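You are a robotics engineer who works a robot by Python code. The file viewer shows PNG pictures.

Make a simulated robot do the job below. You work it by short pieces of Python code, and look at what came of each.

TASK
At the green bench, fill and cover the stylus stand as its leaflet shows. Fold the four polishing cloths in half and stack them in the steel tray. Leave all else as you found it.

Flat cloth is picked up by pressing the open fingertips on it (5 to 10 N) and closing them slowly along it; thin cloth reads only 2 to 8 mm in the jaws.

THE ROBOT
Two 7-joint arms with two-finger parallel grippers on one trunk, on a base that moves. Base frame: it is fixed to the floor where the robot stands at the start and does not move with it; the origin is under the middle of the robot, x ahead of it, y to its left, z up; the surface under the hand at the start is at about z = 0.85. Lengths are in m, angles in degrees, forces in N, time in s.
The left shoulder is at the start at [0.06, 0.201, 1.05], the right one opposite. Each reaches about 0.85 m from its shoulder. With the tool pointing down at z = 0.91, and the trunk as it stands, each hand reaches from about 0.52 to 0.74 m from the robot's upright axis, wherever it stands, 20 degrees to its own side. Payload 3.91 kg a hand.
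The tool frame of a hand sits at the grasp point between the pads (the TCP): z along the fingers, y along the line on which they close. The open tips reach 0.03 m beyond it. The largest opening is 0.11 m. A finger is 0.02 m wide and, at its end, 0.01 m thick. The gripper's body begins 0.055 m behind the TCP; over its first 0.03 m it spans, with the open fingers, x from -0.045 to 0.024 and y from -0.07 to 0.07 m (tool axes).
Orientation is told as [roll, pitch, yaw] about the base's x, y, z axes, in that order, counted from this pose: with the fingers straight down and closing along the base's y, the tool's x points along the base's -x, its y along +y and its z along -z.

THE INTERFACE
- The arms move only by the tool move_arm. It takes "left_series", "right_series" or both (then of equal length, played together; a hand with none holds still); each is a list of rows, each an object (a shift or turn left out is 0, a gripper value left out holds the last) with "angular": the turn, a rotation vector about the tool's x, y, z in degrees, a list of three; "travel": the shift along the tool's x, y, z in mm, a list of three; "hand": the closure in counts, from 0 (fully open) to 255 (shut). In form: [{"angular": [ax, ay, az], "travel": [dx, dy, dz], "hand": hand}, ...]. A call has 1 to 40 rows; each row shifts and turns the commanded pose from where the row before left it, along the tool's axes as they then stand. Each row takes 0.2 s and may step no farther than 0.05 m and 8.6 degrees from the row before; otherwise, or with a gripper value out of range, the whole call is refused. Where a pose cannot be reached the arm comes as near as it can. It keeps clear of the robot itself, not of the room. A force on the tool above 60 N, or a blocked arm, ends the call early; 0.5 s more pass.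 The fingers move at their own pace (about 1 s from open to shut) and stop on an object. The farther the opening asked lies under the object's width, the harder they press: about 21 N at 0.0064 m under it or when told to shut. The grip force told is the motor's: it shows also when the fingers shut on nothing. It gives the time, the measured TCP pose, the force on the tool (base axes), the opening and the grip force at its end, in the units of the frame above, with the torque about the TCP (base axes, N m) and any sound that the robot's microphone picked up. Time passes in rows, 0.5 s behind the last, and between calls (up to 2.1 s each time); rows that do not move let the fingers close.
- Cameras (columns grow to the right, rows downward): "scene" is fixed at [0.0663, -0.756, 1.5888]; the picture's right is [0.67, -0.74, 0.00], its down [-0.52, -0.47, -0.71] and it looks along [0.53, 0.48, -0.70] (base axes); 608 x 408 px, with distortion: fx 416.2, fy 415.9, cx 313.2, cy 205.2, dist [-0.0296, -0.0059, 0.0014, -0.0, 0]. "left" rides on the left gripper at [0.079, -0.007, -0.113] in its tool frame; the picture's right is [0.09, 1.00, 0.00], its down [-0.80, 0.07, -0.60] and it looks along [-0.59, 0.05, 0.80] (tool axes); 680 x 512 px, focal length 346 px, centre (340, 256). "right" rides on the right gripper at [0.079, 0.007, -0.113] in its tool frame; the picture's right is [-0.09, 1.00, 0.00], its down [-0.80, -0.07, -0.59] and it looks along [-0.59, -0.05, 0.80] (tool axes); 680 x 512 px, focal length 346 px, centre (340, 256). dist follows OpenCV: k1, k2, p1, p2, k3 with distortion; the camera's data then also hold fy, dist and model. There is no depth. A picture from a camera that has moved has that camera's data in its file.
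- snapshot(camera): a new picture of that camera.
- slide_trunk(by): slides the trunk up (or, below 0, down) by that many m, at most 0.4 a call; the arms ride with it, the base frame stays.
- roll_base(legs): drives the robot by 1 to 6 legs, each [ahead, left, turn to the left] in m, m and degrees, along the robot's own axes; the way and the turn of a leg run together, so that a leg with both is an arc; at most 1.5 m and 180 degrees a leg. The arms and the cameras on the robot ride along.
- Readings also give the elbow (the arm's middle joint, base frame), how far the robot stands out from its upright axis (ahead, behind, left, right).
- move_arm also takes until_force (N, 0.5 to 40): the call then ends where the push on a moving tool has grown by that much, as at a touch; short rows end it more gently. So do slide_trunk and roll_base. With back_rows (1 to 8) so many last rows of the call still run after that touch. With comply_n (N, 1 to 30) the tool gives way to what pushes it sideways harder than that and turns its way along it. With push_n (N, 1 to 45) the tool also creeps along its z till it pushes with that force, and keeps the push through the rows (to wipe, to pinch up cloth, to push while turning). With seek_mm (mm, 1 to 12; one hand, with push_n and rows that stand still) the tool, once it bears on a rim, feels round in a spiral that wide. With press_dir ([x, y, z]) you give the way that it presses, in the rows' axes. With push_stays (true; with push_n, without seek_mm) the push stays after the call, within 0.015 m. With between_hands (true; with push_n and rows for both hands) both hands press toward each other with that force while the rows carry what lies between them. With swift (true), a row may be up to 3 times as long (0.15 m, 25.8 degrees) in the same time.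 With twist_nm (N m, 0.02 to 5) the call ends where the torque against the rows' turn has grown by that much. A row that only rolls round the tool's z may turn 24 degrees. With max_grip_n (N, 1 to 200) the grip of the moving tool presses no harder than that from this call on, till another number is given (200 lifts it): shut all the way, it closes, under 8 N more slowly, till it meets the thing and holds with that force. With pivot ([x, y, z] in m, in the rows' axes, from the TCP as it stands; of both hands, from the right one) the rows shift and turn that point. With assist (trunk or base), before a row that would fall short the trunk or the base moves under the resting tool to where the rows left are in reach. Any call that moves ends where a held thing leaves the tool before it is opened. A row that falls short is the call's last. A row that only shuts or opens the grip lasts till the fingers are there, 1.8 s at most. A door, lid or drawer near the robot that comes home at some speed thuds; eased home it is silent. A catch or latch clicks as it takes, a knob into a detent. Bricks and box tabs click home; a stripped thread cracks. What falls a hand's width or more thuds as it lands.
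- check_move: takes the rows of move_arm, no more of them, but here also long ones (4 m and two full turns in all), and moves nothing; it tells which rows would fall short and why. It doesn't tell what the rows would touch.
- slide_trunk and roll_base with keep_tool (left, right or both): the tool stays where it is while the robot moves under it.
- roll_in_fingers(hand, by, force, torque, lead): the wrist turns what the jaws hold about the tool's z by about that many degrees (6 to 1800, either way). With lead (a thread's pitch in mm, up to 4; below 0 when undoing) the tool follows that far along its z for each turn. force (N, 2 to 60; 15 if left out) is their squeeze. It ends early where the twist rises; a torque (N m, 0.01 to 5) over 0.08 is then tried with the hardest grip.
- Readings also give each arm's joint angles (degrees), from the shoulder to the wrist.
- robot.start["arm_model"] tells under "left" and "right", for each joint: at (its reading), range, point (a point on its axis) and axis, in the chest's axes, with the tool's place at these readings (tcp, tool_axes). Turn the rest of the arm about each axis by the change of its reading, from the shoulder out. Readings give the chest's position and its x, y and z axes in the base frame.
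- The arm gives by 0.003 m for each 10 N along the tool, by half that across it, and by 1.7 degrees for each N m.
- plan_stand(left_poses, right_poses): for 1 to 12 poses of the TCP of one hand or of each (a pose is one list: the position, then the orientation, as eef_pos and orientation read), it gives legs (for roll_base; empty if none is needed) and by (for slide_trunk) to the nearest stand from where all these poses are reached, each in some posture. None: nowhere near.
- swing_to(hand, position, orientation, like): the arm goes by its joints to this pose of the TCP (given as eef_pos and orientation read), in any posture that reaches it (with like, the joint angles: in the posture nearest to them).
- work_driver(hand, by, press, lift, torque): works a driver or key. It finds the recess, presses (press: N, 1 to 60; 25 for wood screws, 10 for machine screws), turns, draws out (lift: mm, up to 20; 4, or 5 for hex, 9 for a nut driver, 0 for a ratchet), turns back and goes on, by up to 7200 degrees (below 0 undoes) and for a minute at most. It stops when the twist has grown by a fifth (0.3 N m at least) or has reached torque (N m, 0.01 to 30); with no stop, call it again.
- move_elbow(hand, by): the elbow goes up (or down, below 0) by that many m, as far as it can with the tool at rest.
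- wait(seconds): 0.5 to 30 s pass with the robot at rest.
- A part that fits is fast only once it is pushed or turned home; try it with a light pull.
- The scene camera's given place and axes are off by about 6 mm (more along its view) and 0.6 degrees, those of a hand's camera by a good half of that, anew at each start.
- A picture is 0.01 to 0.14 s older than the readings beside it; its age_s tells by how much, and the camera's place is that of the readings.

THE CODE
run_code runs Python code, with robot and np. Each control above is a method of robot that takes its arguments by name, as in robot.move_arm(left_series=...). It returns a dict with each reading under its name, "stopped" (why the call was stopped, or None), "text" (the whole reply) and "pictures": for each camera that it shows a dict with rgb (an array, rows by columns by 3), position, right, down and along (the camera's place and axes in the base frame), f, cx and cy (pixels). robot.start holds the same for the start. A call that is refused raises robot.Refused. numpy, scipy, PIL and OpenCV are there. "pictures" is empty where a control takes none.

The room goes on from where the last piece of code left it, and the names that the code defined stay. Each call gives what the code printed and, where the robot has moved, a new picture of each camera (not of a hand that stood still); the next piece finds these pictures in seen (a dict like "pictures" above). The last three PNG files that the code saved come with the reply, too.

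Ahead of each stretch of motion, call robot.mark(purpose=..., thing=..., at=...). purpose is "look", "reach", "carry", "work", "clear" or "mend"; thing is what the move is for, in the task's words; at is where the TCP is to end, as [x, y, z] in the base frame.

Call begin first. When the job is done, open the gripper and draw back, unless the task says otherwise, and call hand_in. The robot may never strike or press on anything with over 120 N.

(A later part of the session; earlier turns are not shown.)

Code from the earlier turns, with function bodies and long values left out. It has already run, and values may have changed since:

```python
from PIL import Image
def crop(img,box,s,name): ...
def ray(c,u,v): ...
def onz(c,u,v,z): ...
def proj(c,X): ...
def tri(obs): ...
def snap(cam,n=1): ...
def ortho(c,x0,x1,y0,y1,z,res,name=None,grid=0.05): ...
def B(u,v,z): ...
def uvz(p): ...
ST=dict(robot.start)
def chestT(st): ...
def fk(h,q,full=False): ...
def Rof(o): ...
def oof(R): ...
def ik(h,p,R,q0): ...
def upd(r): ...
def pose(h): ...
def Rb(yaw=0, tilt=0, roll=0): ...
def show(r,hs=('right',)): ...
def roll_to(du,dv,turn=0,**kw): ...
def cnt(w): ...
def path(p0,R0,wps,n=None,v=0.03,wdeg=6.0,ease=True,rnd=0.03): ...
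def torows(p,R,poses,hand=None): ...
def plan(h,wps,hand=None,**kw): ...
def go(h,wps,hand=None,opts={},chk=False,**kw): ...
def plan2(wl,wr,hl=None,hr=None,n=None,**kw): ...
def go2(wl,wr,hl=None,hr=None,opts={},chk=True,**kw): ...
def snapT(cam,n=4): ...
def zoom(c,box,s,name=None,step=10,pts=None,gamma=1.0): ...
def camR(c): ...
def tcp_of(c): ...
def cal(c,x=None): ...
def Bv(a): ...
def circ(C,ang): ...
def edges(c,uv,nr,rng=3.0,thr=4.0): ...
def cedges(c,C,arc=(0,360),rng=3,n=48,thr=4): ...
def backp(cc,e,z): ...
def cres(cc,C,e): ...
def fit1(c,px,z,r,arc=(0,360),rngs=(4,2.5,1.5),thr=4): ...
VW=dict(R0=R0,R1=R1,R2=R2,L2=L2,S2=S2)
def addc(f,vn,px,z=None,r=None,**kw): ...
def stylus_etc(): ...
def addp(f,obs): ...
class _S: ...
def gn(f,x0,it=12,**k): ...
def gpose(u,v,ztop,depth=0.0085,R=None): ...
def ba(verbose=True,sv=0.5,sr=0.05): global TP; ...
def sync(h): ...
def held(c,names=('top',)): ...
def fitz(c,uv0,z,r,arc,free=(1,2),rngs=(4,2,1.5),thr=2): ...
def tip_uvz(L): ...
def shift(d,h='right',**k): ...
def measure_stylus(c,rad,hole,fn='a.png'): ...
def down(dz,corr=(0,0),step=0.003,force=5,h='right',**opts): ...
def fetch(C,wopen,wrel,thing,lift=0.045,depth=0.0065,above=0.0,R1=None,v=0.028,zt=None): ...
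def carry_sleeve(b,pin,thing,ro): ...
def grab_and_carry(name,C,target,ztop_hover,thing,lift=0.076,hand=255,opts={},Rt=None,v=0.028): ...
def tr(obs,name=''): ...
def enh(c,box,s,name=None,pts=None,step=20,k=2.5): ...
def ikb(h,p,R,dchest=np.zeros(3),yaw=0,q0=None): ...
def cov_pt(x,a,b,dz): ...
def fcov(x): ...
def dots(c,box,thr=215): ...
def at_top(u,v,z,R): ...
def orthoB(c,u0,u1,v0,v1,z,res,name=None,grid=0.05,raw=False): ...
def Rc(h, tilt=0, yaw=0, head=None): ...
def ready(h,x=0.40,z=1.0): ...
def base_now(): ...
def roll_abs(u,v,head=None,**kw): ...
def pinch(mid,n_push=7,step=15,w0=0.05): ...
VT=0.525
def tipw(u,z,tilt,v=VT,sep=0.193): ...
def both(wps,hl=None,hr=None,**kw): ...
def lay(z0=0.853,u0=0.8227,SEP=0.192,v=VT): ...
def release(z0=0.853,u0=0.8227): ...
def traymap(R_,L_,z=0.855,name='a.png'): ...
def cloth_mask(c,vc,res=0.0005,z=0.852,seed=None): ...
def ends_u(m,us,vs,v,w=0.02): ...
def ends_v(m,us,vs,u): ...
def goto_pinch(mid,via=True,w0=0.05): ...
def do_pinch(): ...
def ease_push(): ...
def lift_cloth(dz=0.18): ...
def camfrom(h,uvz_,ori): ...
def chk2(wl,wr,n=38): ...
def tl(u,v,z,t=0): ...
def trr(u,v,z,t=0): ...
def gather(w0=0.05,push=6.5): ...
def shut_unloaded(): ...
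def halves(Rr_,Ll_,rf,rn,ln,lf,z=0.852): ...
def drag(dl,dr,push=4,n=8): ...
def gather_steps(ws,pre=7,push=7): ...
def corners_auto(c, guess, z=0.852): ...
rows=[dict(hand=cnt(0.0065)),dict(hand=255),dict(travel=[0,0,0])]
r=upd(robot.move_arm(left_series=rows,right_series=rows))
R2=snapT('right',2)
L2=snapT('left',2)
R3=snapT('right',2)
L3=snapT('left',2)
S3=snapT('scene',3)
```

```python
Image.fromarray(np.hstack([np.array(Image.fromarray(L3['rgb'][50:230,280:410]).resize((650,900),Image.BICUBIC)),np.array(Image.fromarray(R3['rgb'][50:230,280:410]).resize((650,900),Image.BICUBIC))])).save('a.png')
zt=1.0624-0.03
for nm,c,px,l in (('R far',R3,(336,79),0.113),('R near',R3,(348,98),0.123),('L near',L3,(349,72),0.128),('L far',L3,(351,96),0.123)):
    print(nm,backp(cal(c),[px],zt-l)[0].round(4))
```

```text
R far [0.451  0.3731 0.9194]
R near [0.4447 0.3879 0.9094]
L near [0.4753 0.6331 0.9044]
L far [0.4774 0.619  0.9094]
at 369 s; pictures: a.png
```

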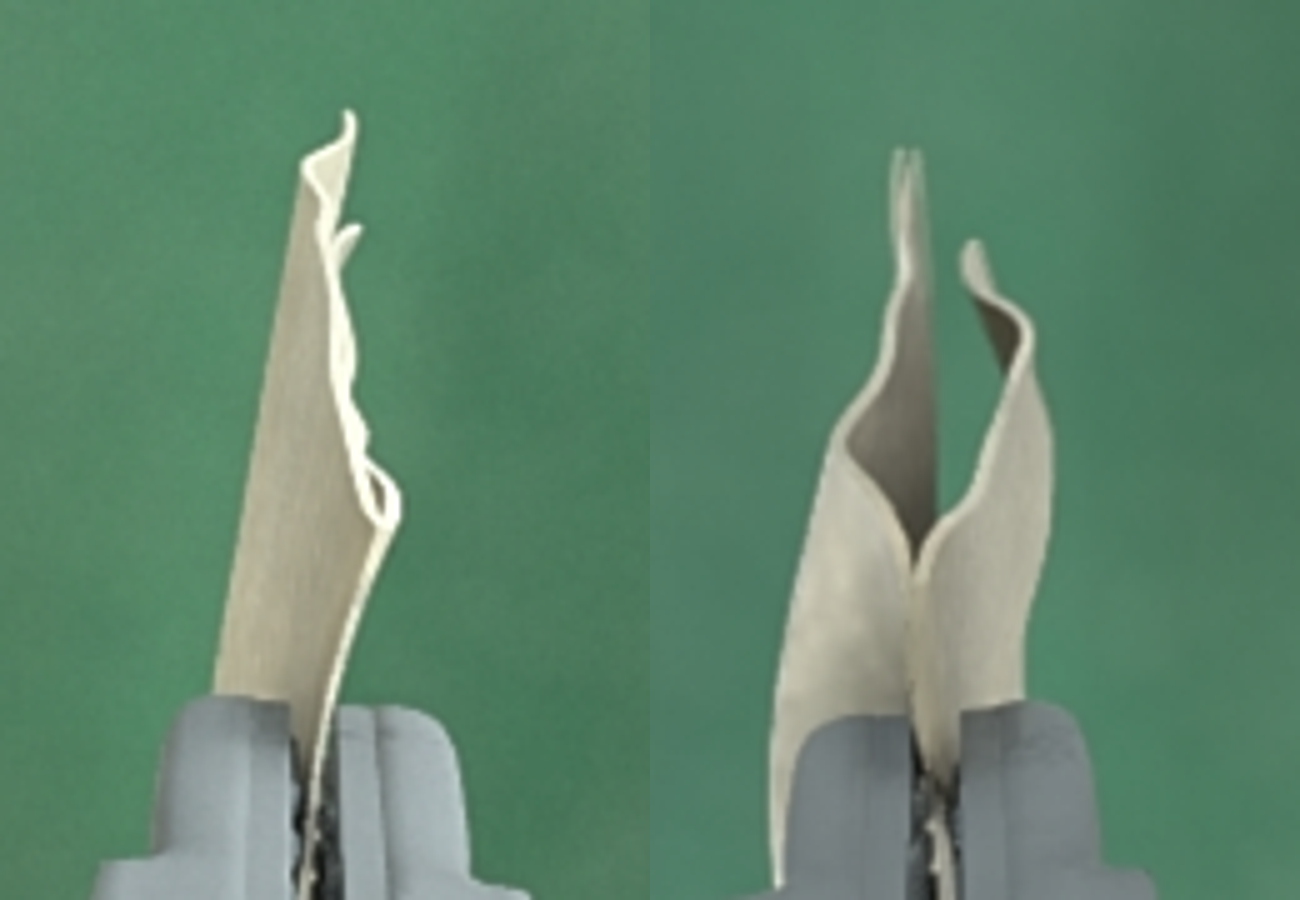

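```python
sync('left'); sync('right')
SEP=0.187; VC=0.527
robot.mark(purpose='carry',thing='cream cloth',at=list(B(0.69,VT,0.90)))
both([tipw(0.68,1.04,18,VC,SEP), tipw(0.822,1.0,30,VC,SEP)],v=0.024,rnd=0.06)
R4=snapT('right',2); L4=snapT('left',2); S4=snapT('scene',3)
Image.fromarray(S4['rgb'][0:180,160:380]).resize((1100,900),Image.BICUBIC).save('a.png')
```

```text
t 373.9 stopped: None
left uvz [0.807  0.6218 1.0273] ori [30.1, -0.2, -113.0] F [ 0.3 -0.7  0.3] T [-0.01  0.05 -0.09] w 0.0023 g 21.0 q [-12.5, 62.4, 4.2, 35.8, -32.5, 58.5, -70.7]
right uvz [0.8074 0.4331 1.0276] ori [-29.9, 0.1, 67.1] F [-0.2  0.5 -0.8] T [-0.02 -0.05 -0.02] w 0.0025 g 20.6 q [-11.3, 64.2, 14.4, 34.1, -43.8, 61.6, -65.9]
  | left joints allow a turn about the tool's z of: [100.0, -260.0]
  | right joints allow a turn about the tool's z of: [250.0, -110.0]
  | stops so far: 2
at 375 s; pictures: scene, right, left, a.png
```

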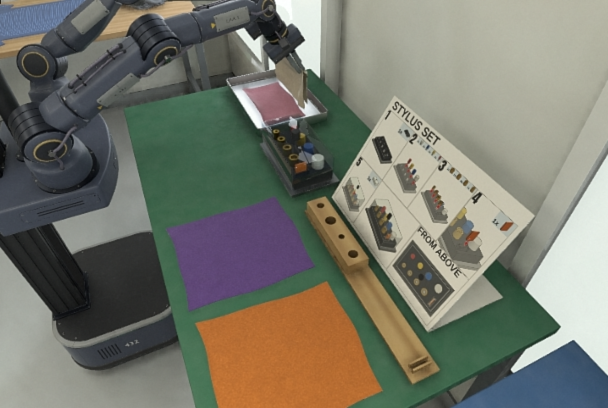

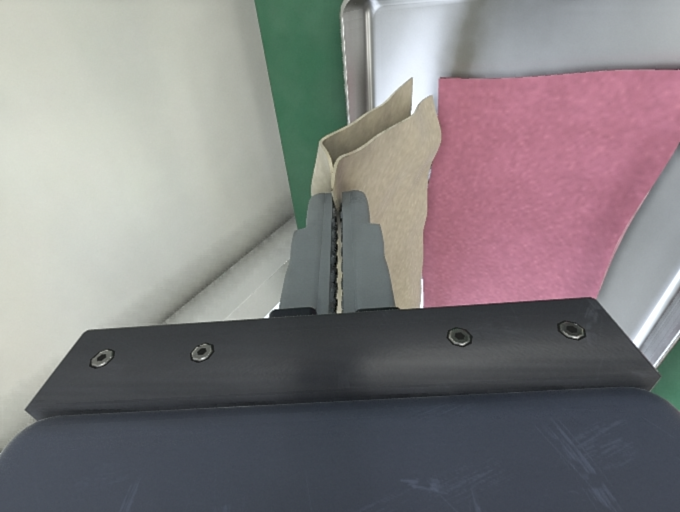

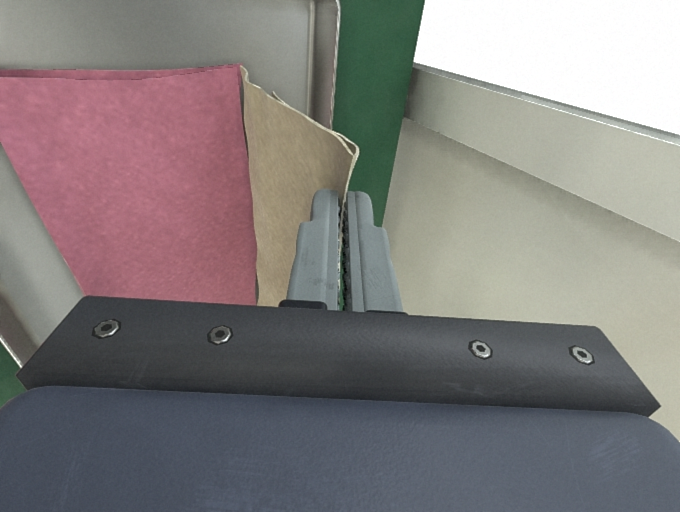

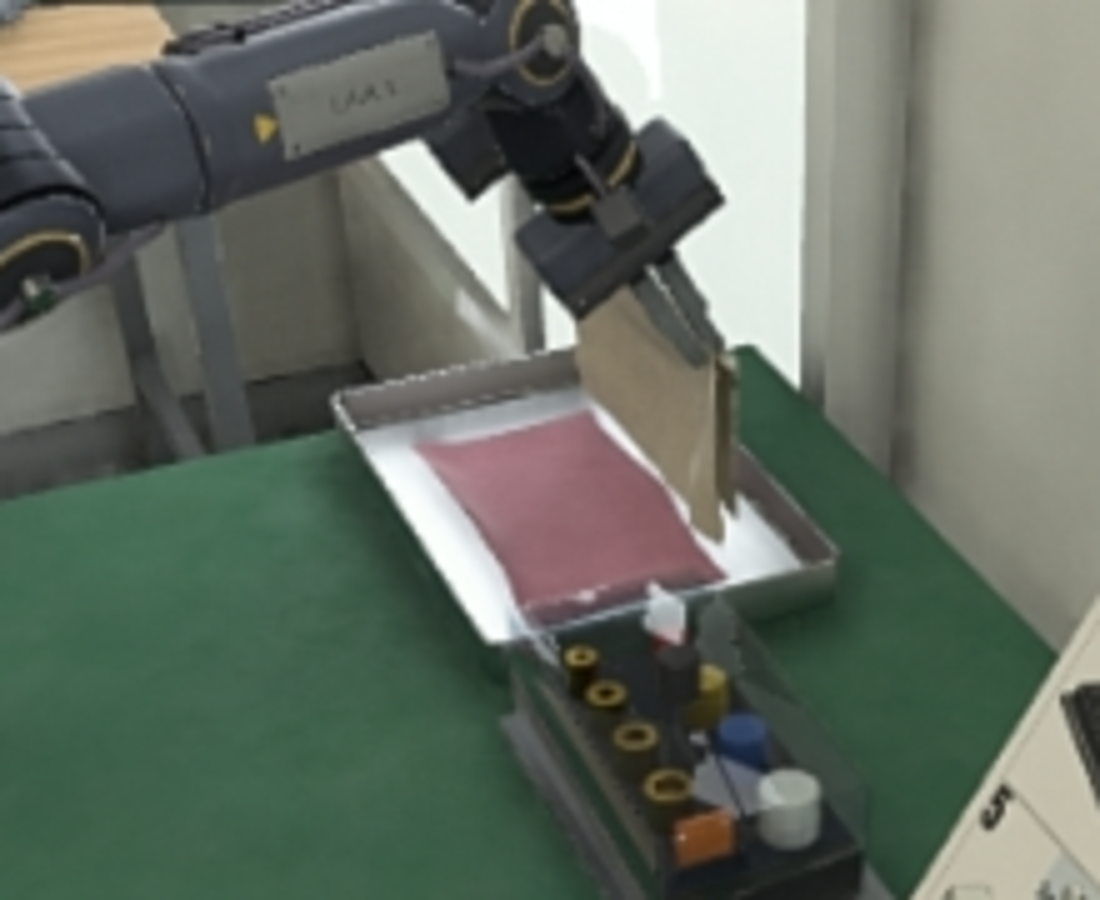

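```python
VW.update(R4=R4,L4=L4,S4=S4)
try:
    print(tr({'R4':(432,95),'S4':(160+722/5-0.5,542/5-0.5)}))
    print(tr({'R4':(412,77),'S4':(160+733/5-0.5,515/5-0.5)}))
except Exception as e: print(e)
for nm,c,px,z in (('R far',R4,(412,77),0.886),('R near',R4,(432,95),0.877),('L near',L4,(243,65),0.872),('L far',L4,(274,90),0.878),('pink R far',R4,(440,78),0.856),('pink L far',L4,(240,65),0.855)):
    print(nm,backp(cal(c),[px],z)[0].round(4))
```

```text
[819.12 410.06 882.89] 0.5
[0.81911851 0.41006291 0.88289105]
 [821.59 394.67 910.65] 1.5
[0.82158873 0.39466983 0.91065115]
R far [0.8315 0.3992 0.886 ]
R near [0.8206 0.4115 0.877 ]
L near [0.8214 0.6589 0.872 ]
L far [0.8396 0.6451 0.878 ]
pink R far [0.8221 0.4053 0.856 ]
pink L far [0.8245 0.6561 0.855 ]
at 375 s; pictures: none, as the robot has not moved
```

```python
sync('left'); sync('right')
lay(z0=0.857,u0=0.8217,SEP=SEP,v=VC)
R5=snapT('right',2); L5=snapT('left',2); S5=snapT('scene',3)
traymap(R5,L5,z=0.859,name='b.png')
```

```text
t 379.4 stopped: None
left uvz [0.6844 0.6201 0.8956] ori [30.1, -0.2, -113.0] F [ 0.5 -0.4  0.6] T [-0.01  0.07 -0.08] w 0.0023 g 21.3 q [-18.9, 51.6, -10.7, 85.0, -43.0, 23.1, -44.7]
right uvz [0.6848 0.4337 0.8954] ori [-29.9, 0.1, 67.1] F [0. 0. 0.] T [-0.01 -0.01 -0.01] w 0.0025 g 21.1 q [-13.6, 52.4, 1.0, 83.9, -58.6, 29.9, -32.4]
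  | left joints allow a turn about the tool's z of: [140.0, -300.0]
  | right joints allow a turn about the tool's z of: [290.0, -150.0]
  | stops so far: 2
at 379 s; pictures: scene, right, left, b.png
```

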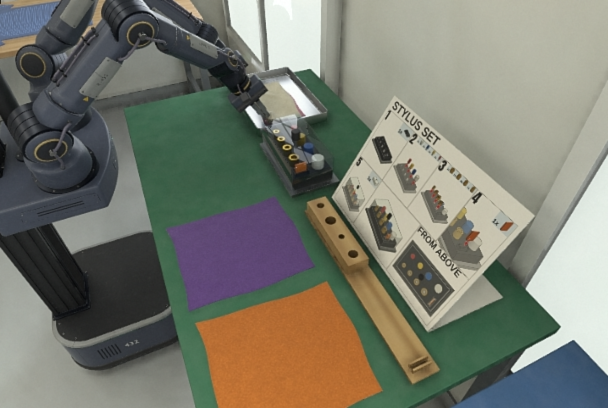

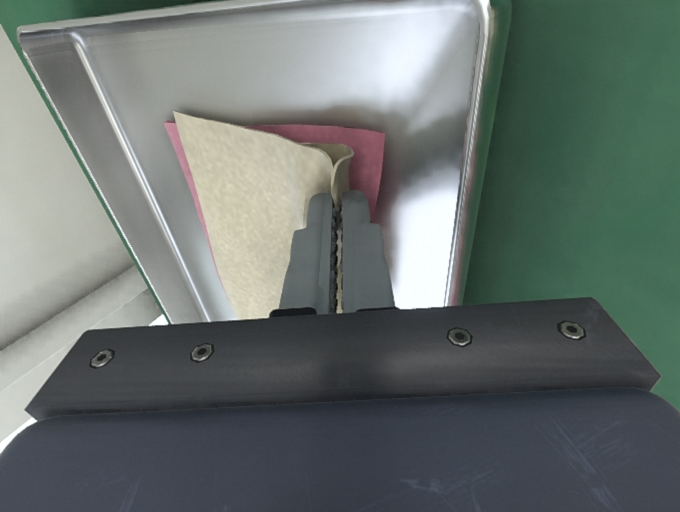

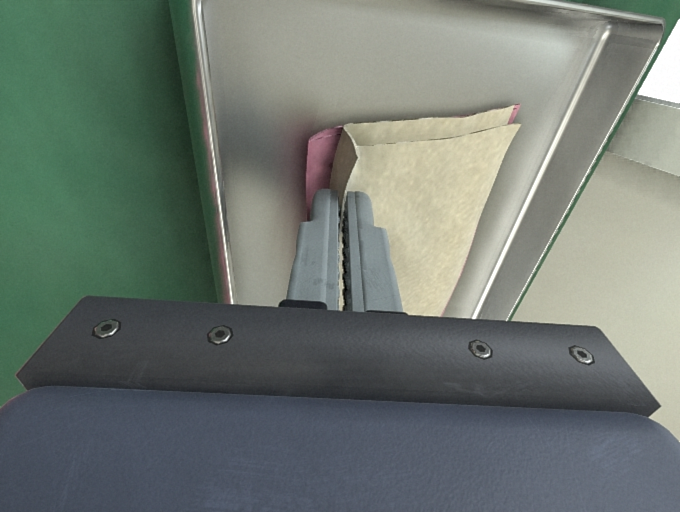

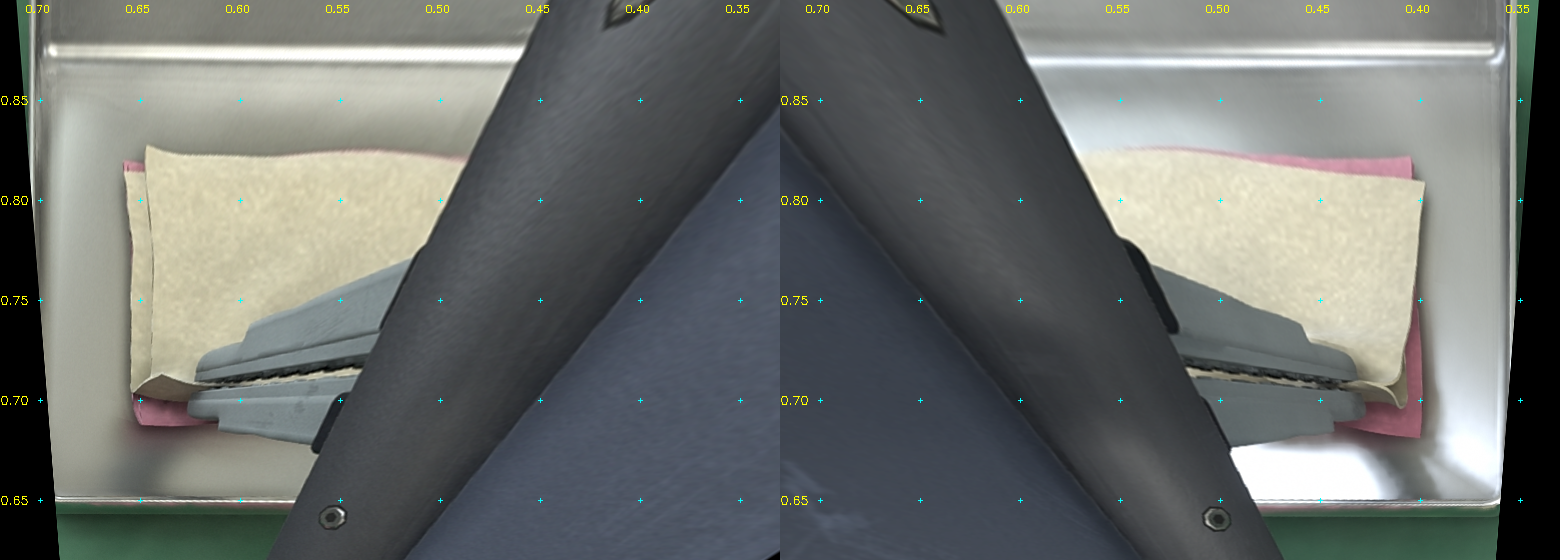

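```python
def release(z0=0.853,u0=0.8227,v=VT,sep=0.192):
    robot.mark(purpose='clear',thing=ST['last'],at=list(B(0.635,v,1.0)))
    rows=[dict(hand=cnt(0.018))]
    r=upd(robot.move_arm(left_series=rows,right_series=rows)); sync('left'); sync('right')
    return both([tipw(u0-0.122-0.022,z0+0.013+0.036,30,v,sep),tipw(0.645,0.97,20,v,0.192)],v=0.018,rnd=0.02)
release(0.857,0.8217,VC,SEP)
R6=snapT('right',2); L6=snapT('left',2); S6=snapT('scene',4)
traymap(R6,L6,z=0.859,name='b.png')
Image.fromarray(S6['rgb'][40:180,200:360]).resize((1120,980),Image.BICUBIC).save('a.png')
```

```text
t 382.6 stopped: None
left uvz [0.6335 0.6227 0.9986] ori [20.1, 0.1, -113.0] F [ 0.7 -0.7  0.1] T [ 0.03  0.04 -0.08] w 0.0183 g 0.1 q [-17.6, 38.0, -0.7, 84.4, -32.8, 47.6, -56.7]
right uvz [0.6348 0.432  0.9989] ori [-20.0, 0.3, 67.3] F [ 0.1  0.2 -0.8] T [-0.01 -0.03 -0.02] w 0.0185 g 0.0 q [-11.8, 40.0, 11.7, 83.2, -43.1, 52.2, -47.9]
  | left joints allow a turn about the tool's z of: [130.0, -290.0]
  | right joints allow a turn about the tool's z of: [280.0, -130.0]
  | stops so far: 2
at 383 s; pictures: scene, right, left, b.png, a.png
```

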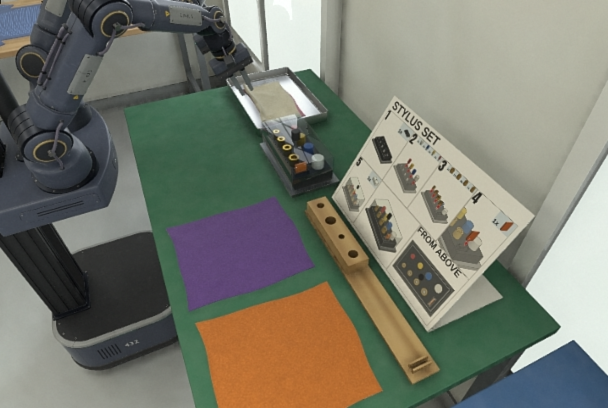

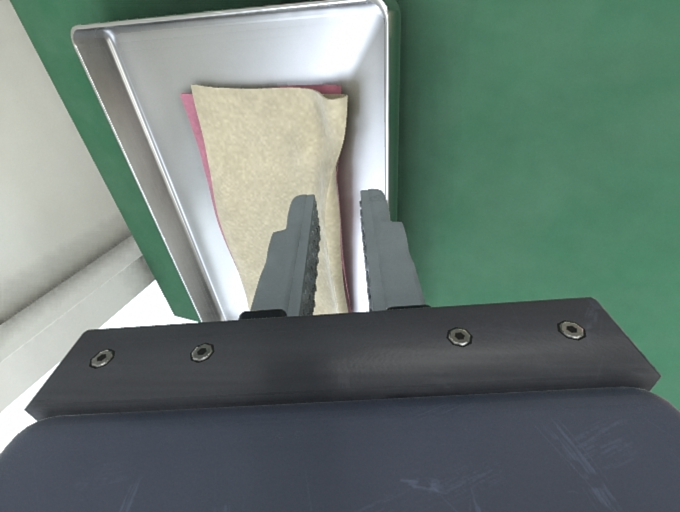

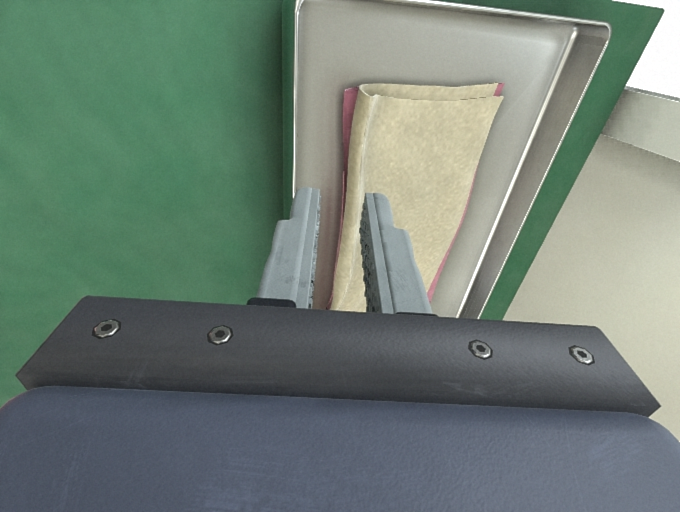

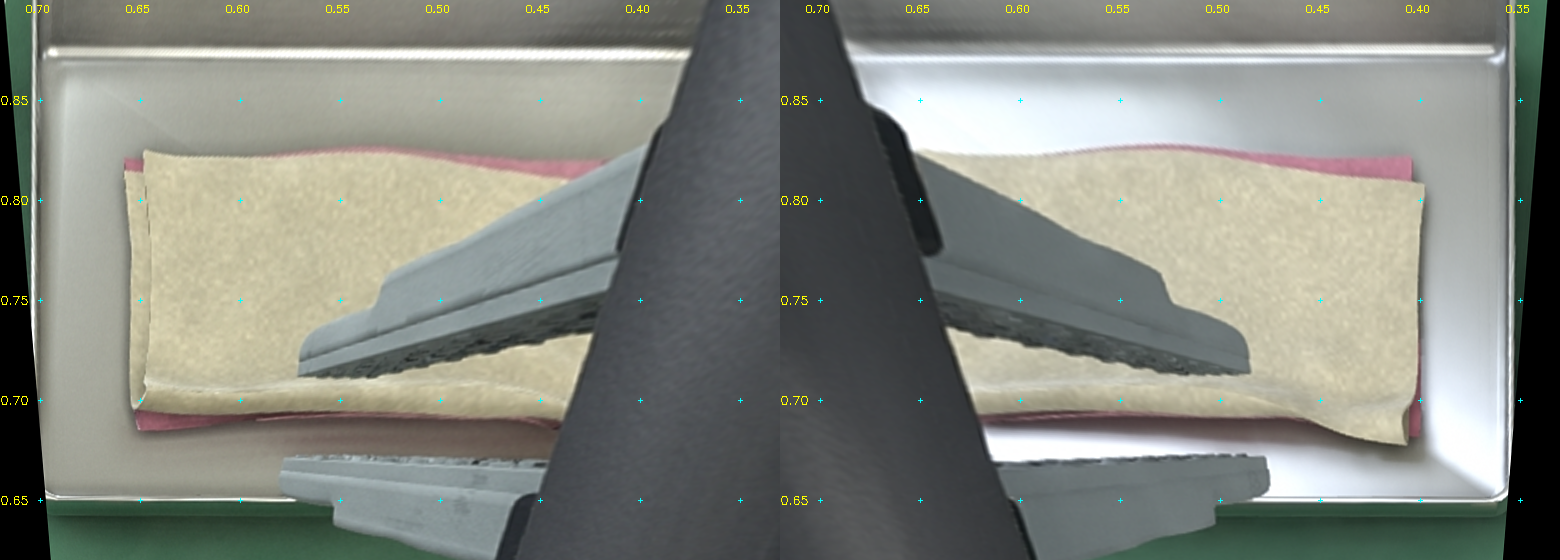

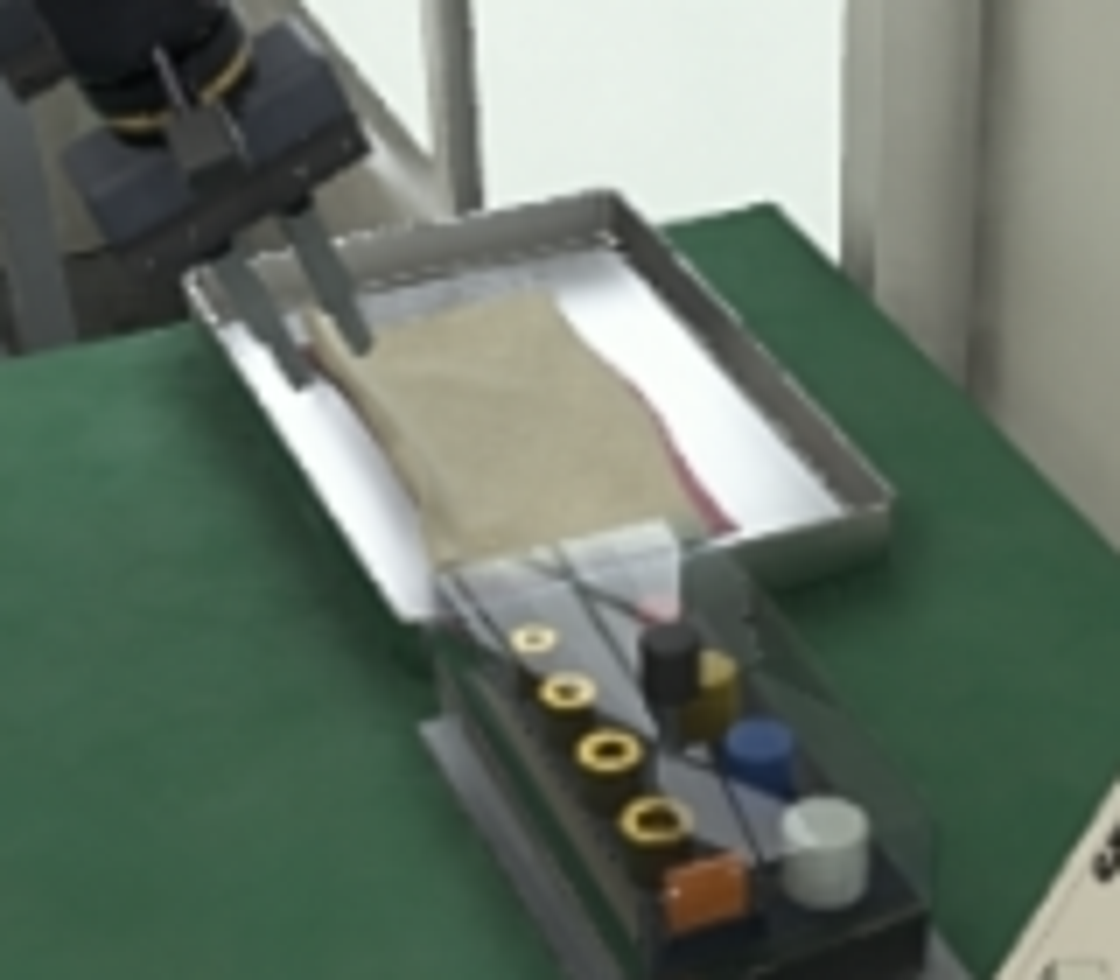

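```python
im=orthoB(S6,0.27,0.66,-0.50,0.13,0.852,0.0005,name='a.png')
print(base_now(), ST.get('trunk travel'), [k for k in ST.keys()])
```

```text
(array([0.05136279, 0.51466664]), np.float64(-0.39422958561673754)) None ['stopped', 'text', 'clock', 'left_eef_pos', 'left_orientation', 'left_wrist_force', 'left_torque', 'left_grip_width', 'left_grasp_force', 'left_joint angles', 'left_elbow', 'right_eef_pos', 'right_orientation', 'right_wrist_force', 'right_torque', 'right_grip_width', 'right_grasp_force', 'right_joint angles', 'right_elbow', 'trunk travel left (down, up)', 'robot x, y, heading', 'stands out', 'chest position', 'chest axes', 'pictures', 'arm_model', 'stops so far', 'stopped in leg 1', "left joints allow a turn about the tool's z of", "right joints allow a turn about the tool's z of", 'last', 'left_mean force', 'right_mean force', 'stopped in row 10 (right hand)', 'stopped in row 14 (right hand)', 'stopped in row 3 (right hand)', 'stopped in row 12 (right hand)']
at 383 s; pictures: a.png
```

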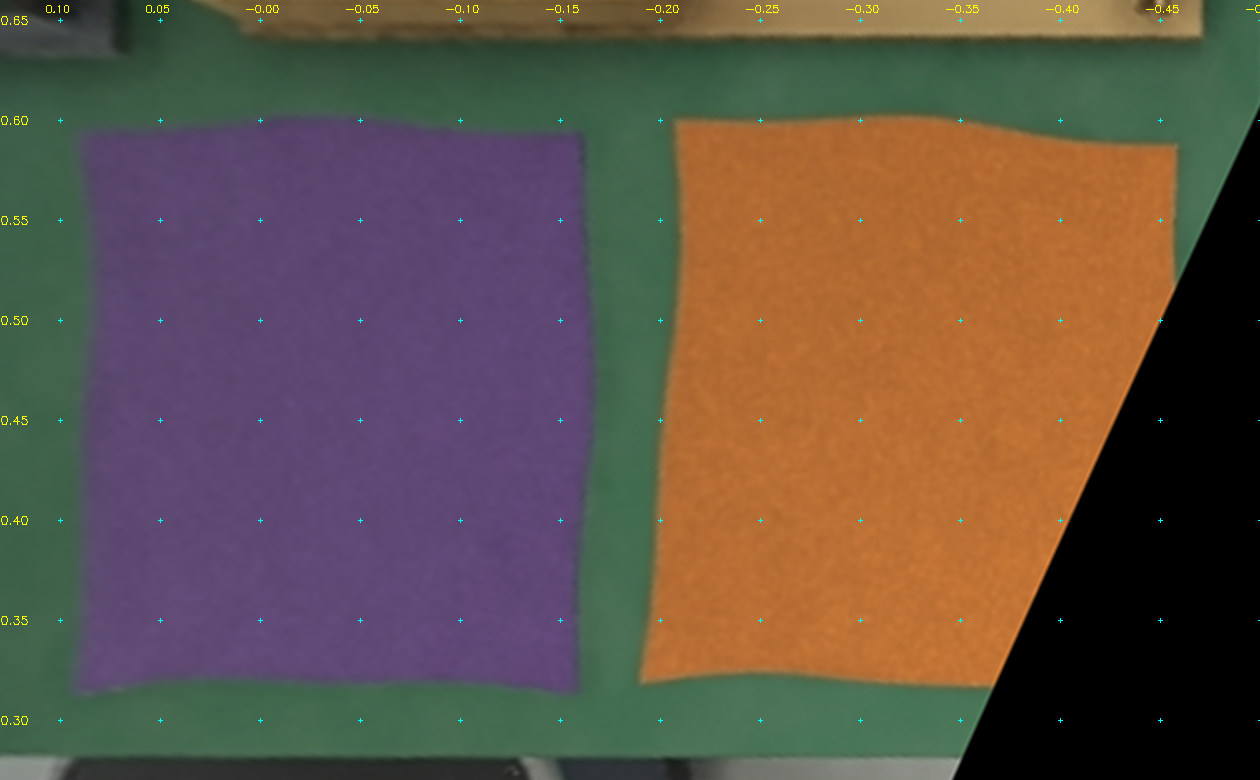

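```python
ST['last']='purple cloth'
sync('left'); sync('right')
b,hd=base_now(); tgt=np.array([0.041,0.205]); off=b-tgt
robot.mark(purpose='reach',thing='purple cloth',at=list(B(0.456,-0.036,0.882)))
wl=[(B(0.456+off[0],0.058+off[1],0.985),Rc('left',0,0))]; wr=[(B(0.456+off[0],-0.132+off[1],0.985),Rc('right',0,0))]
print(off)
go2(wl,wr,cnt(0.05),cnt(0.05),v=0.032)
roll_abs(*tgt)
RP=snapT('right',3); LP=snapT('left',3)
Image.fromarray(np.hstack([orthoB(LP,0.28,0.63,-0.2,0.13,0.852,0.0005),orthoB(RP,0.28,0.63,-0.2,0.13,0.852,0.0005)])).save('c.png')
```

```text
[0.01036279 0.30966664]
t 386.6 stopped: None
left uvz [0.465  0.3675 0.9858] ori [0.0, -0.3, -113.2] F [ 0.9 -0.3  0. ] T [-0.02  0.06 -0.09] w 0.0504 g 0.0 q [-42.3, 52.9, 7.8, 75.5, -20.9, 68.3, -32.2]
right uvz [0.4651 0.1785 0.9845] ori [-0.2, 0.0, 66.7] F [-0.2  0.  -0.8] T [-0.01 -0.01 -0.02] w 0.0504 g 0.1 q [21.1, 14.8, 9.9, 104.2, -26.0, 59.5, -87.9]
  | left joints allow a turn about the tool's z of: [160.0, -250.0]
  | right joints allow a turn about the tool's z of: [270.0, -90.0]
  | stops so far: 2
t 389.1 stopped: None
left uvz [0.4557 0.0528 0.9856] ori [0.0, -0.2, -113.3] F [ 0.7 -0.2  0. ] T [-0.04  0.05 -0.09] w 0.0504 g 0.0 q [-42.2, 52.9, 7.8, 75.5, -21.0, 68.3, -32.2]
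right uvz [ 0.4559 -0.1362  0.9843] ori [-0.2, 0.0, 66.7] F [ 0.2  0.2 -1. ] T [-0.03  0.02 -0.01] w 0.0504 g 0.1 q [21.1, 14.8, 9.9, 104.1, -25.9, 59.5, -87.9]
  | stops so far: 2
base [0.0413 0.1987] -22.62
at 389 s; pictures: scene, right, left, c.png
```

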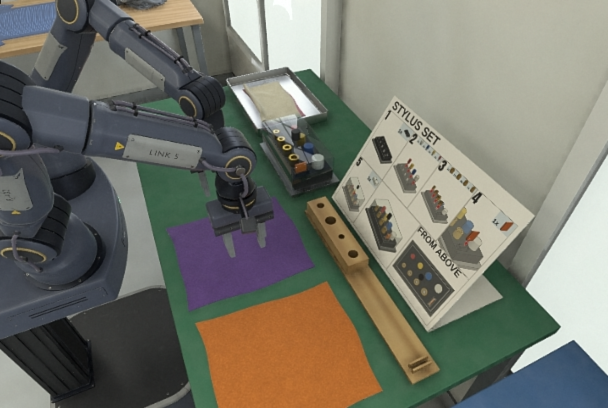

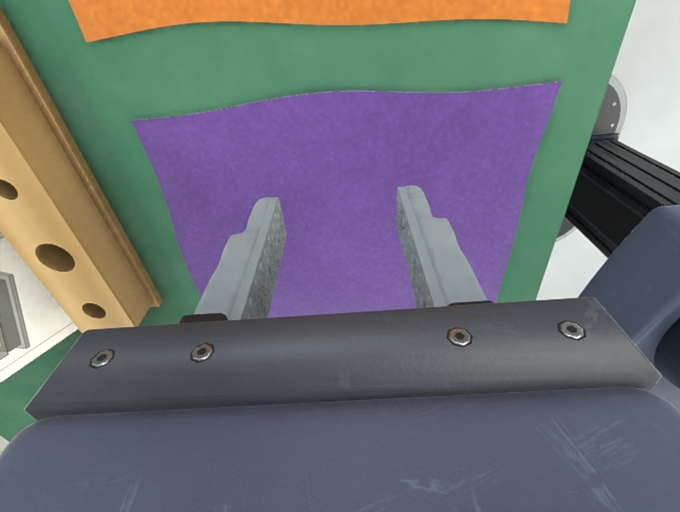

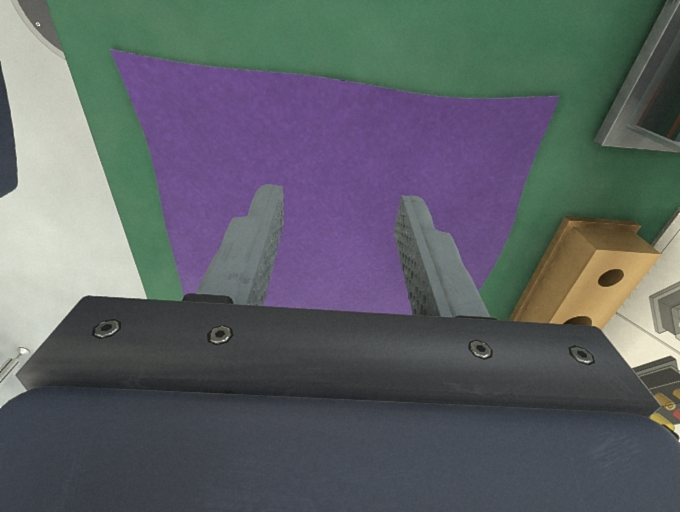

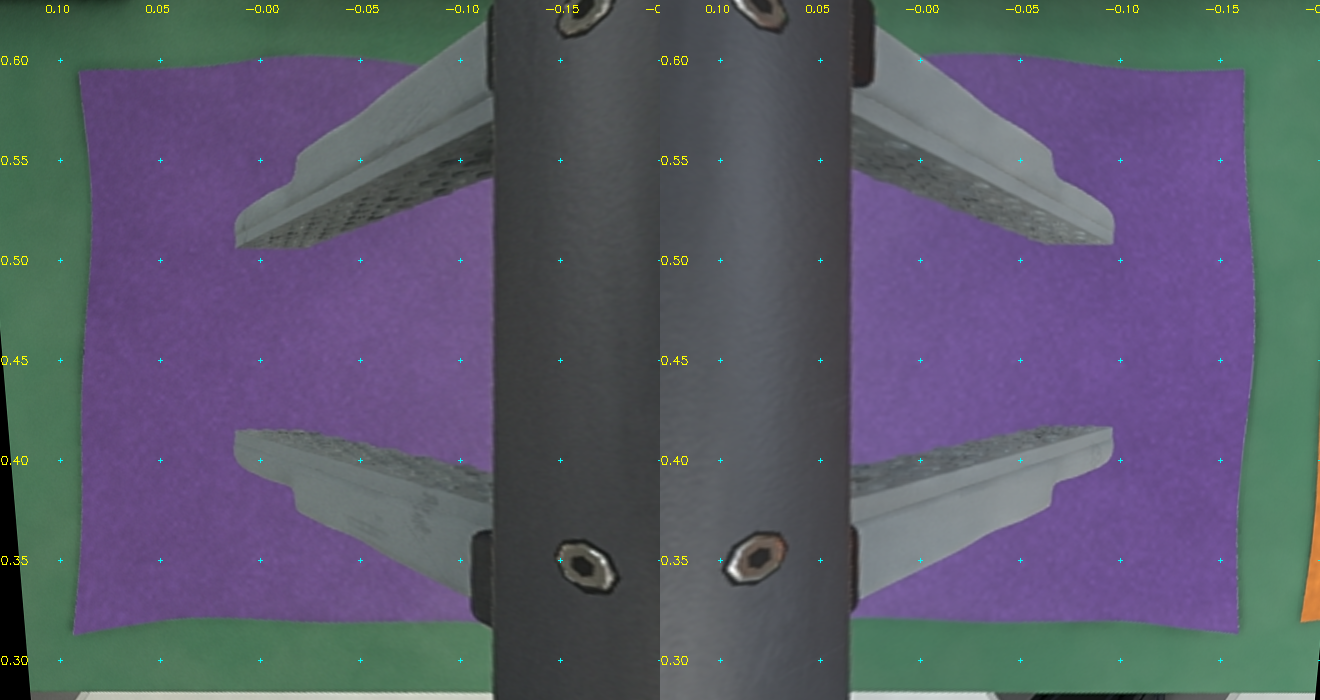

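```python
cR=backp(cal(RP),[(132,121),(560,82)],0.852); cL=backp(cal(LP),[(558,96),(110,49)],0.852)
print(cR.round(4),cL.round(4))
mR=cR.mean(0); mL=cL.mean(0); print(mR,mL)
print('side angles',np.degrees(np.arctan2(*(cR[0]-cR[1])[1::-1])),np.degrees(np.arctan2(*(cL[0]-cL[1])[1::-1])),'mid line',np.degrees(np.arctan2(mR[0]-mL[0],mL[1]-mR[1])))
```

```text
[[ 0.5946 -0.1613  0.852 ]
 [ 0.3141 -0.1583  0.852 ]] [[0.5942 0.0905 0.852 ]
 [0.3132 0.0935 0.852 ]]
[ 0.45438256 -0.15980911  0.852     ] [0.45368697 0.09201381 0.852     ]
side angles -0.602479508751516 -0.6064955788488106 mid line 0.15826266361189079
at 389 s; pictures: none, as the robot has not moved
```

```python
mid=((0.4575,0.0595),(0.4553,-0.1305))
goto_pinch(mid,via=False)
W0={h:(uvz(np.array(ST[h+'_wrist_force'])),uvz(np.array(ST[h+'_torque']))) for h in('left','right')}
def cop():
    for h in('left','right'):
        F=uvz(np.array(ST[h+'_wrist_force']))-W0[h][0]; T=uvz(np.array(ST[h+'_torque']))-W0[h][1]
        # r=(x,y,-0.03): Tv = rz*Fu - x*Fz ; Tu = y*Fz - rz*Fv
        x=(-0.03*F[0]-T[1])/F[2]; y=(T[0]-0.03*F[1])/F[2]
        print(h,'F',F.round(1),'T',T.round(3),'centre of pressure u,v mm',round(x*1000,1),round(y*1000,1))
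robot.mark(purpose='work',thing='purple cloth',at=list(B(0.456,-0.036,0.8815)))
RQ,LQ=gather_steps([],pre=7); cop()
```

```text
t 390.7 stopped: None
left uvz [0.4572 0.0596 0.8871] ori [-0.1, -0.2, -113.8] F [ 0.8 -0.3  0.2] T [-0.01  0.06 -0.09] w 0.0504 g 0.0 q [-39.9, 60.6, 5.7, 81.3, -23.9, 54.8, -31.2]
right uvz [ 0.455  -0.1298  0.8876] ori [0.0, -0.1, 66.2] F [ 0.4 -0.1 -0.7] T [ 0.    0.04 -0.01] w 0.0504 g 0.0 q [21.8, 25.6, 6.0, 109.6, -32.5, 43.7, -81.8]
  | left joints allow a turn about the tool's z of: [160.0, -250.0]
  | right joints allow a turn about the tool's z of: [320.0, -100.0]
  | stops so far: 2
t 392.3 stopped: None
left uvz [0.4574 0.0595 0.8815] ori [0.1, -0.1, -113.8] F [1.8 0.6 7.9] T [ 0.08  0.04 -0.1 ] w 0.0504 g 0.1 q [-39.8, 61.3, 5.5, 81.2, -24.1, 54.1, -31.0]
right uvz [ 0.455  -0.1297  0.8815] ori [0.1, 0.0, 66.2] F [-0.6  0.9  4.8] T [-0.04  0.06 -0.01] w 0.0504 g 0.1 q [21.9, 26.6, 5.7, 109.5, -33.0, 42.8, -81.5]
  | left joints allow a turn about the tool's z of: [160.0, -250.0]
  | right joints allow a turn about the tool's z of: [320.0, -100.0]
  | stops so far: 2
left F [1.  0.9 7.7] T [ 0.093 -0.015 -0.01 ] centre of pressure u,v mm -2.1 8.7
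right F [-1.   1.   5.5] T [-0.039  0.016  0.   ] centre of pressure u,v mm 2.4 -12.6
at 392 s; pictures: scene, right, left
```

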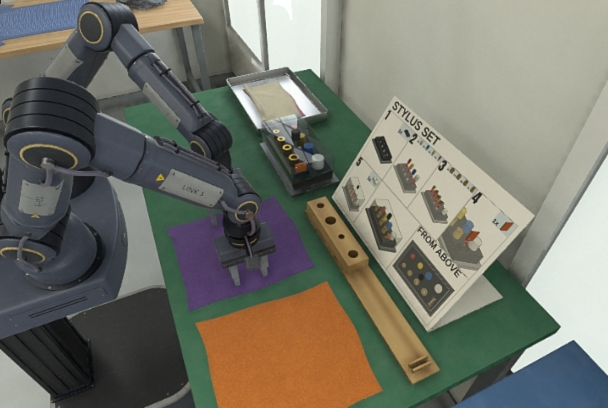

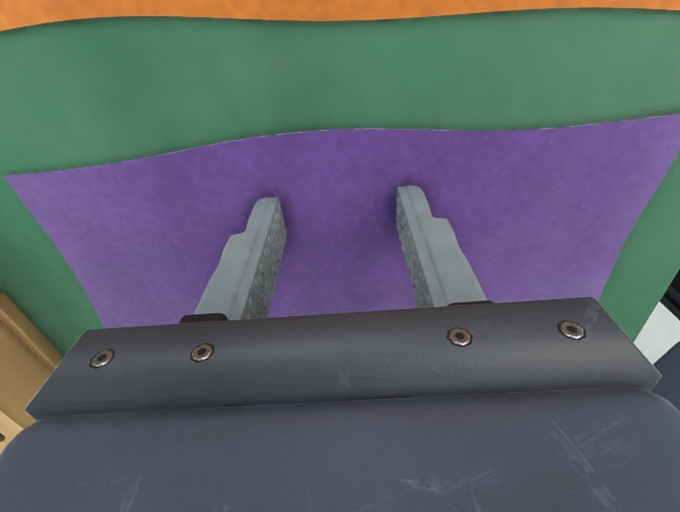

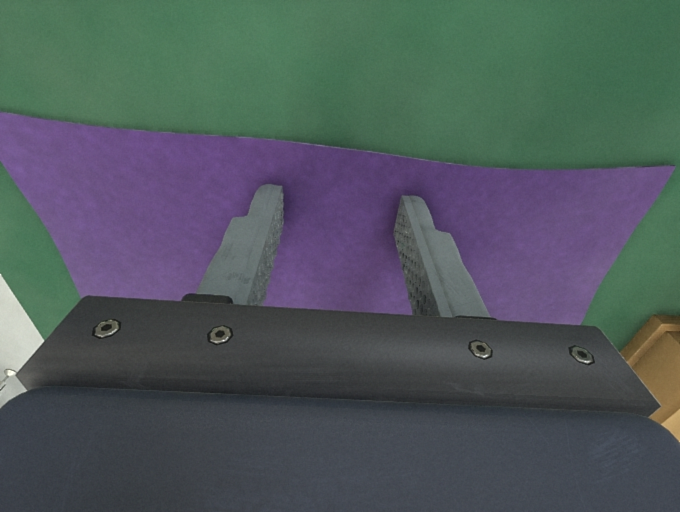

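```python
R1,L1=gather_steps([0.046,0.042,0.038,0.034,0.030,0.026,0.022,0.018,0.014],pre=1)
cop()
Image.fromarray(np.hstack([orthoB(L1,0.28,0.63,-0.2,0.13,0.852,0.0005),orthoB(R1,0.28,0.63,-0.2,0.13,0.852,0.0005)])).save('c.png')
```

```text
t 396.5 stopped: None
left uvz [0.4572 0.0593 0.8815] ori [0.1, -0.1, -113.5] F [ 0.7 -0.9  7. ] T [ 0.03  0.04 -0.08] w 0.0126 g 1.8 q [-39.9, 61.3, 5.5, 81.2, -24.1, 54.1, -30.7]
right uvz [ 0.4545 -0.1297  0.8814] ori [0.1, 0.1, 66.2] F [-1.4  0.9  7.7] T [-0.05  0.06 -0.03] w 0.0137 g 2.6 q [21.7, 26.6, 5.6, 109.7, -33.1, 42.7, -81.3]
  | left joints allow a turn about the tool's z of: [160.0, -250.0]
  | right joints allow a turn about the tool's z of: [320.0, -100.0]
  | stops so far: 2
left F [-0.1 -0.6  6.8] T [ 0.039 -0.016  0.01 ] centre of pressure u,v mm 2.7 8.3
right F [-1.7  1.   8.4] T [-0.049  0.012 -0.02 ] centre of pressure u,v mm 4.8 -9.4
at 397 s; pictures: scene, right, left, c.png
```

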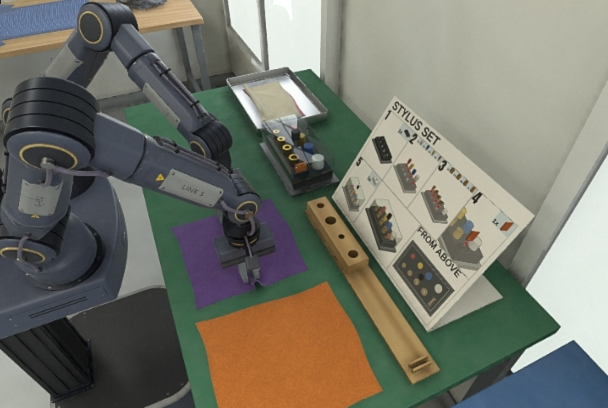

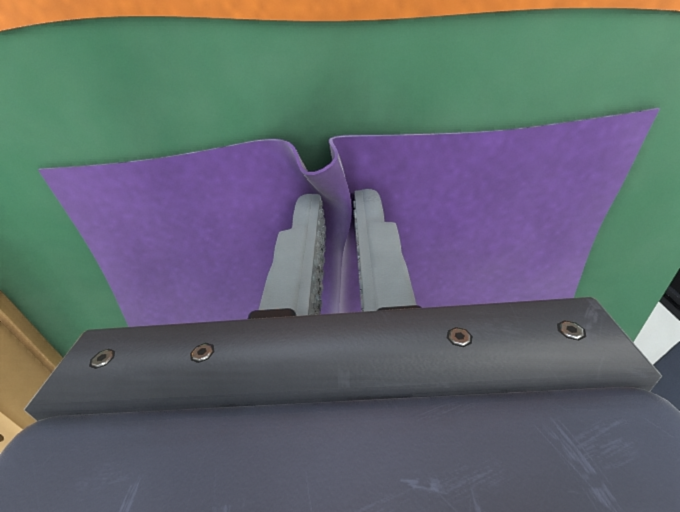

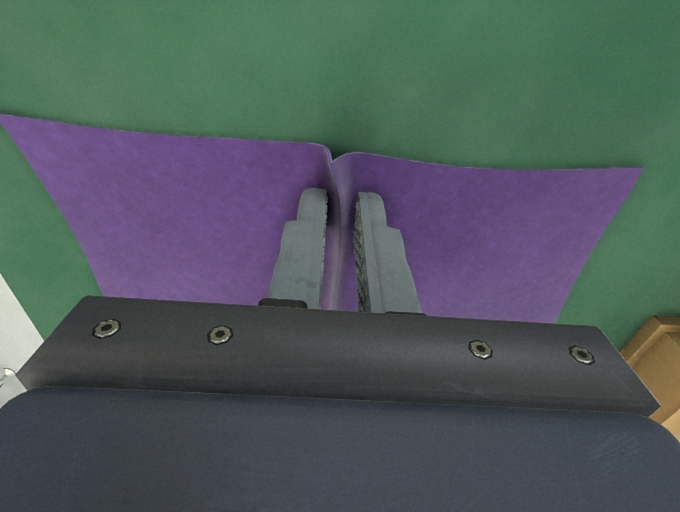

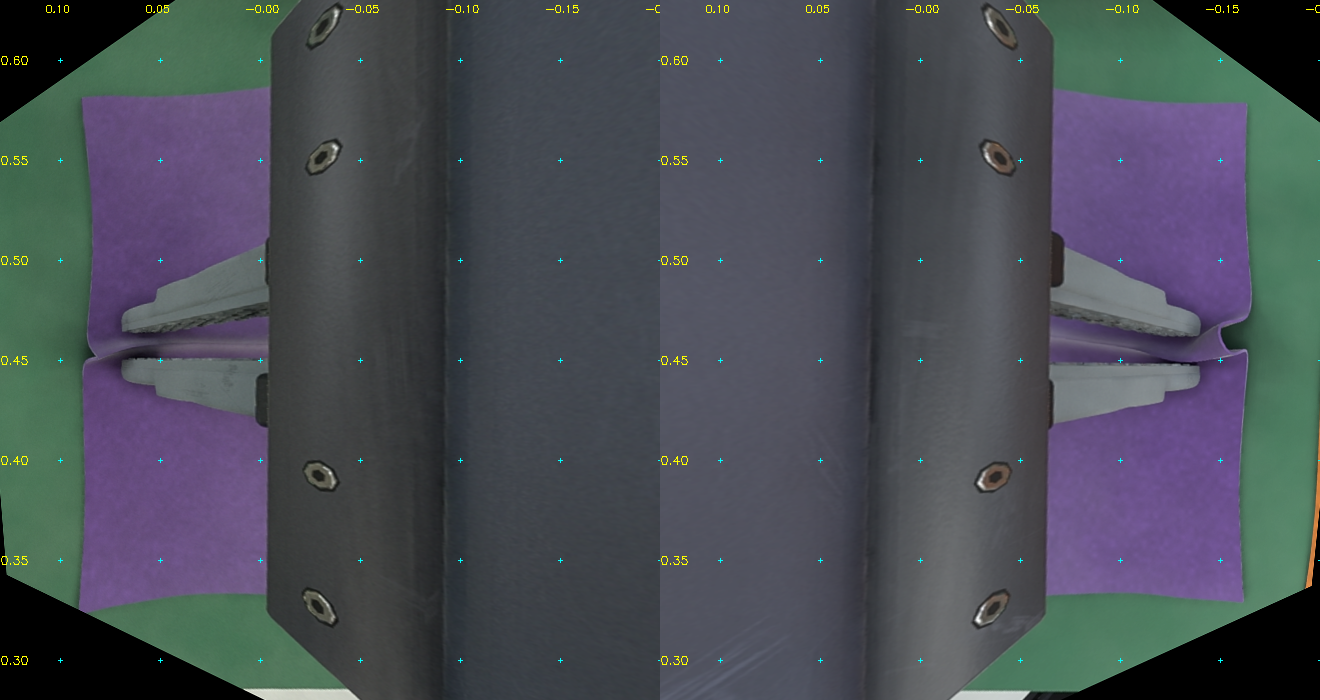

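```python
halves(R1,L1,(38,169),(659,108),(-8,112),(642,168))
rows=[dict(hand=cnt(0.0095)),dict(hand=cnt(0.006)),dict(hand=255),dict(travel=[0,0,0])]
r=upd(robot.move_arm(left_series=rows,right_series=rows,push_n=5)); show(r,('left','right'))
R2=snapT('right',2); L2=snapT('left',2)
Image.fromarray(np.hstack([orthoB(L2,0.28,0.63,-0.2,0.13,0.852,0.0005),orthoB(R2,0.28,0.63,-0.2,0.13,0.852,0.0005)])).save('c.png')
```

```text
R far [ 0.5785 -0.1631] across 124.0 along -31.7
R near [ 0.3292 -0.1614] across -125.3 along -33.3
L far [0.5813 0.0891] across 123.4 along 31.6
L near [0.3227 0.0911] across -135.2 along 30.1
t 397.6 stopped: stopped in row 1 (right hand): the held thing left the tool; the commanded pose is now the measured one
left uvz [0.4573 0.0588 0.8819] ori [0.0, 0.0, -113.5] F [ 0.7 -0.4  0.5] T [-0.02  0.05 -0.09] w 0.0231 g 0.1 q [-40.0, 61.2, 5.5, 81.2, -24.0, 54.3, -30.7]
right uvz [ 0.4548 -0.1302  0.8819] ori [0.2, 0.0, 66.2] F [ 0.1  0.7 -0.5] T [-0.04  0.   -0.01] w 0.008 g 2.0 q [21.8, 26.4, 5.7, 109.6, -32.9, 43.0, -81.6]
  | left joints allow a turn about the tool's z of: [160.0, -250.0]
  | right joints allow a turn about the tool's z of: [320.0, -100.0]
  | stops so far: 2
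  | stopped in row 1 (right hand): the held thing left the tool; the commanded pose is now the measured one
at 398 s; pictures: scene, right, left, c.png
```

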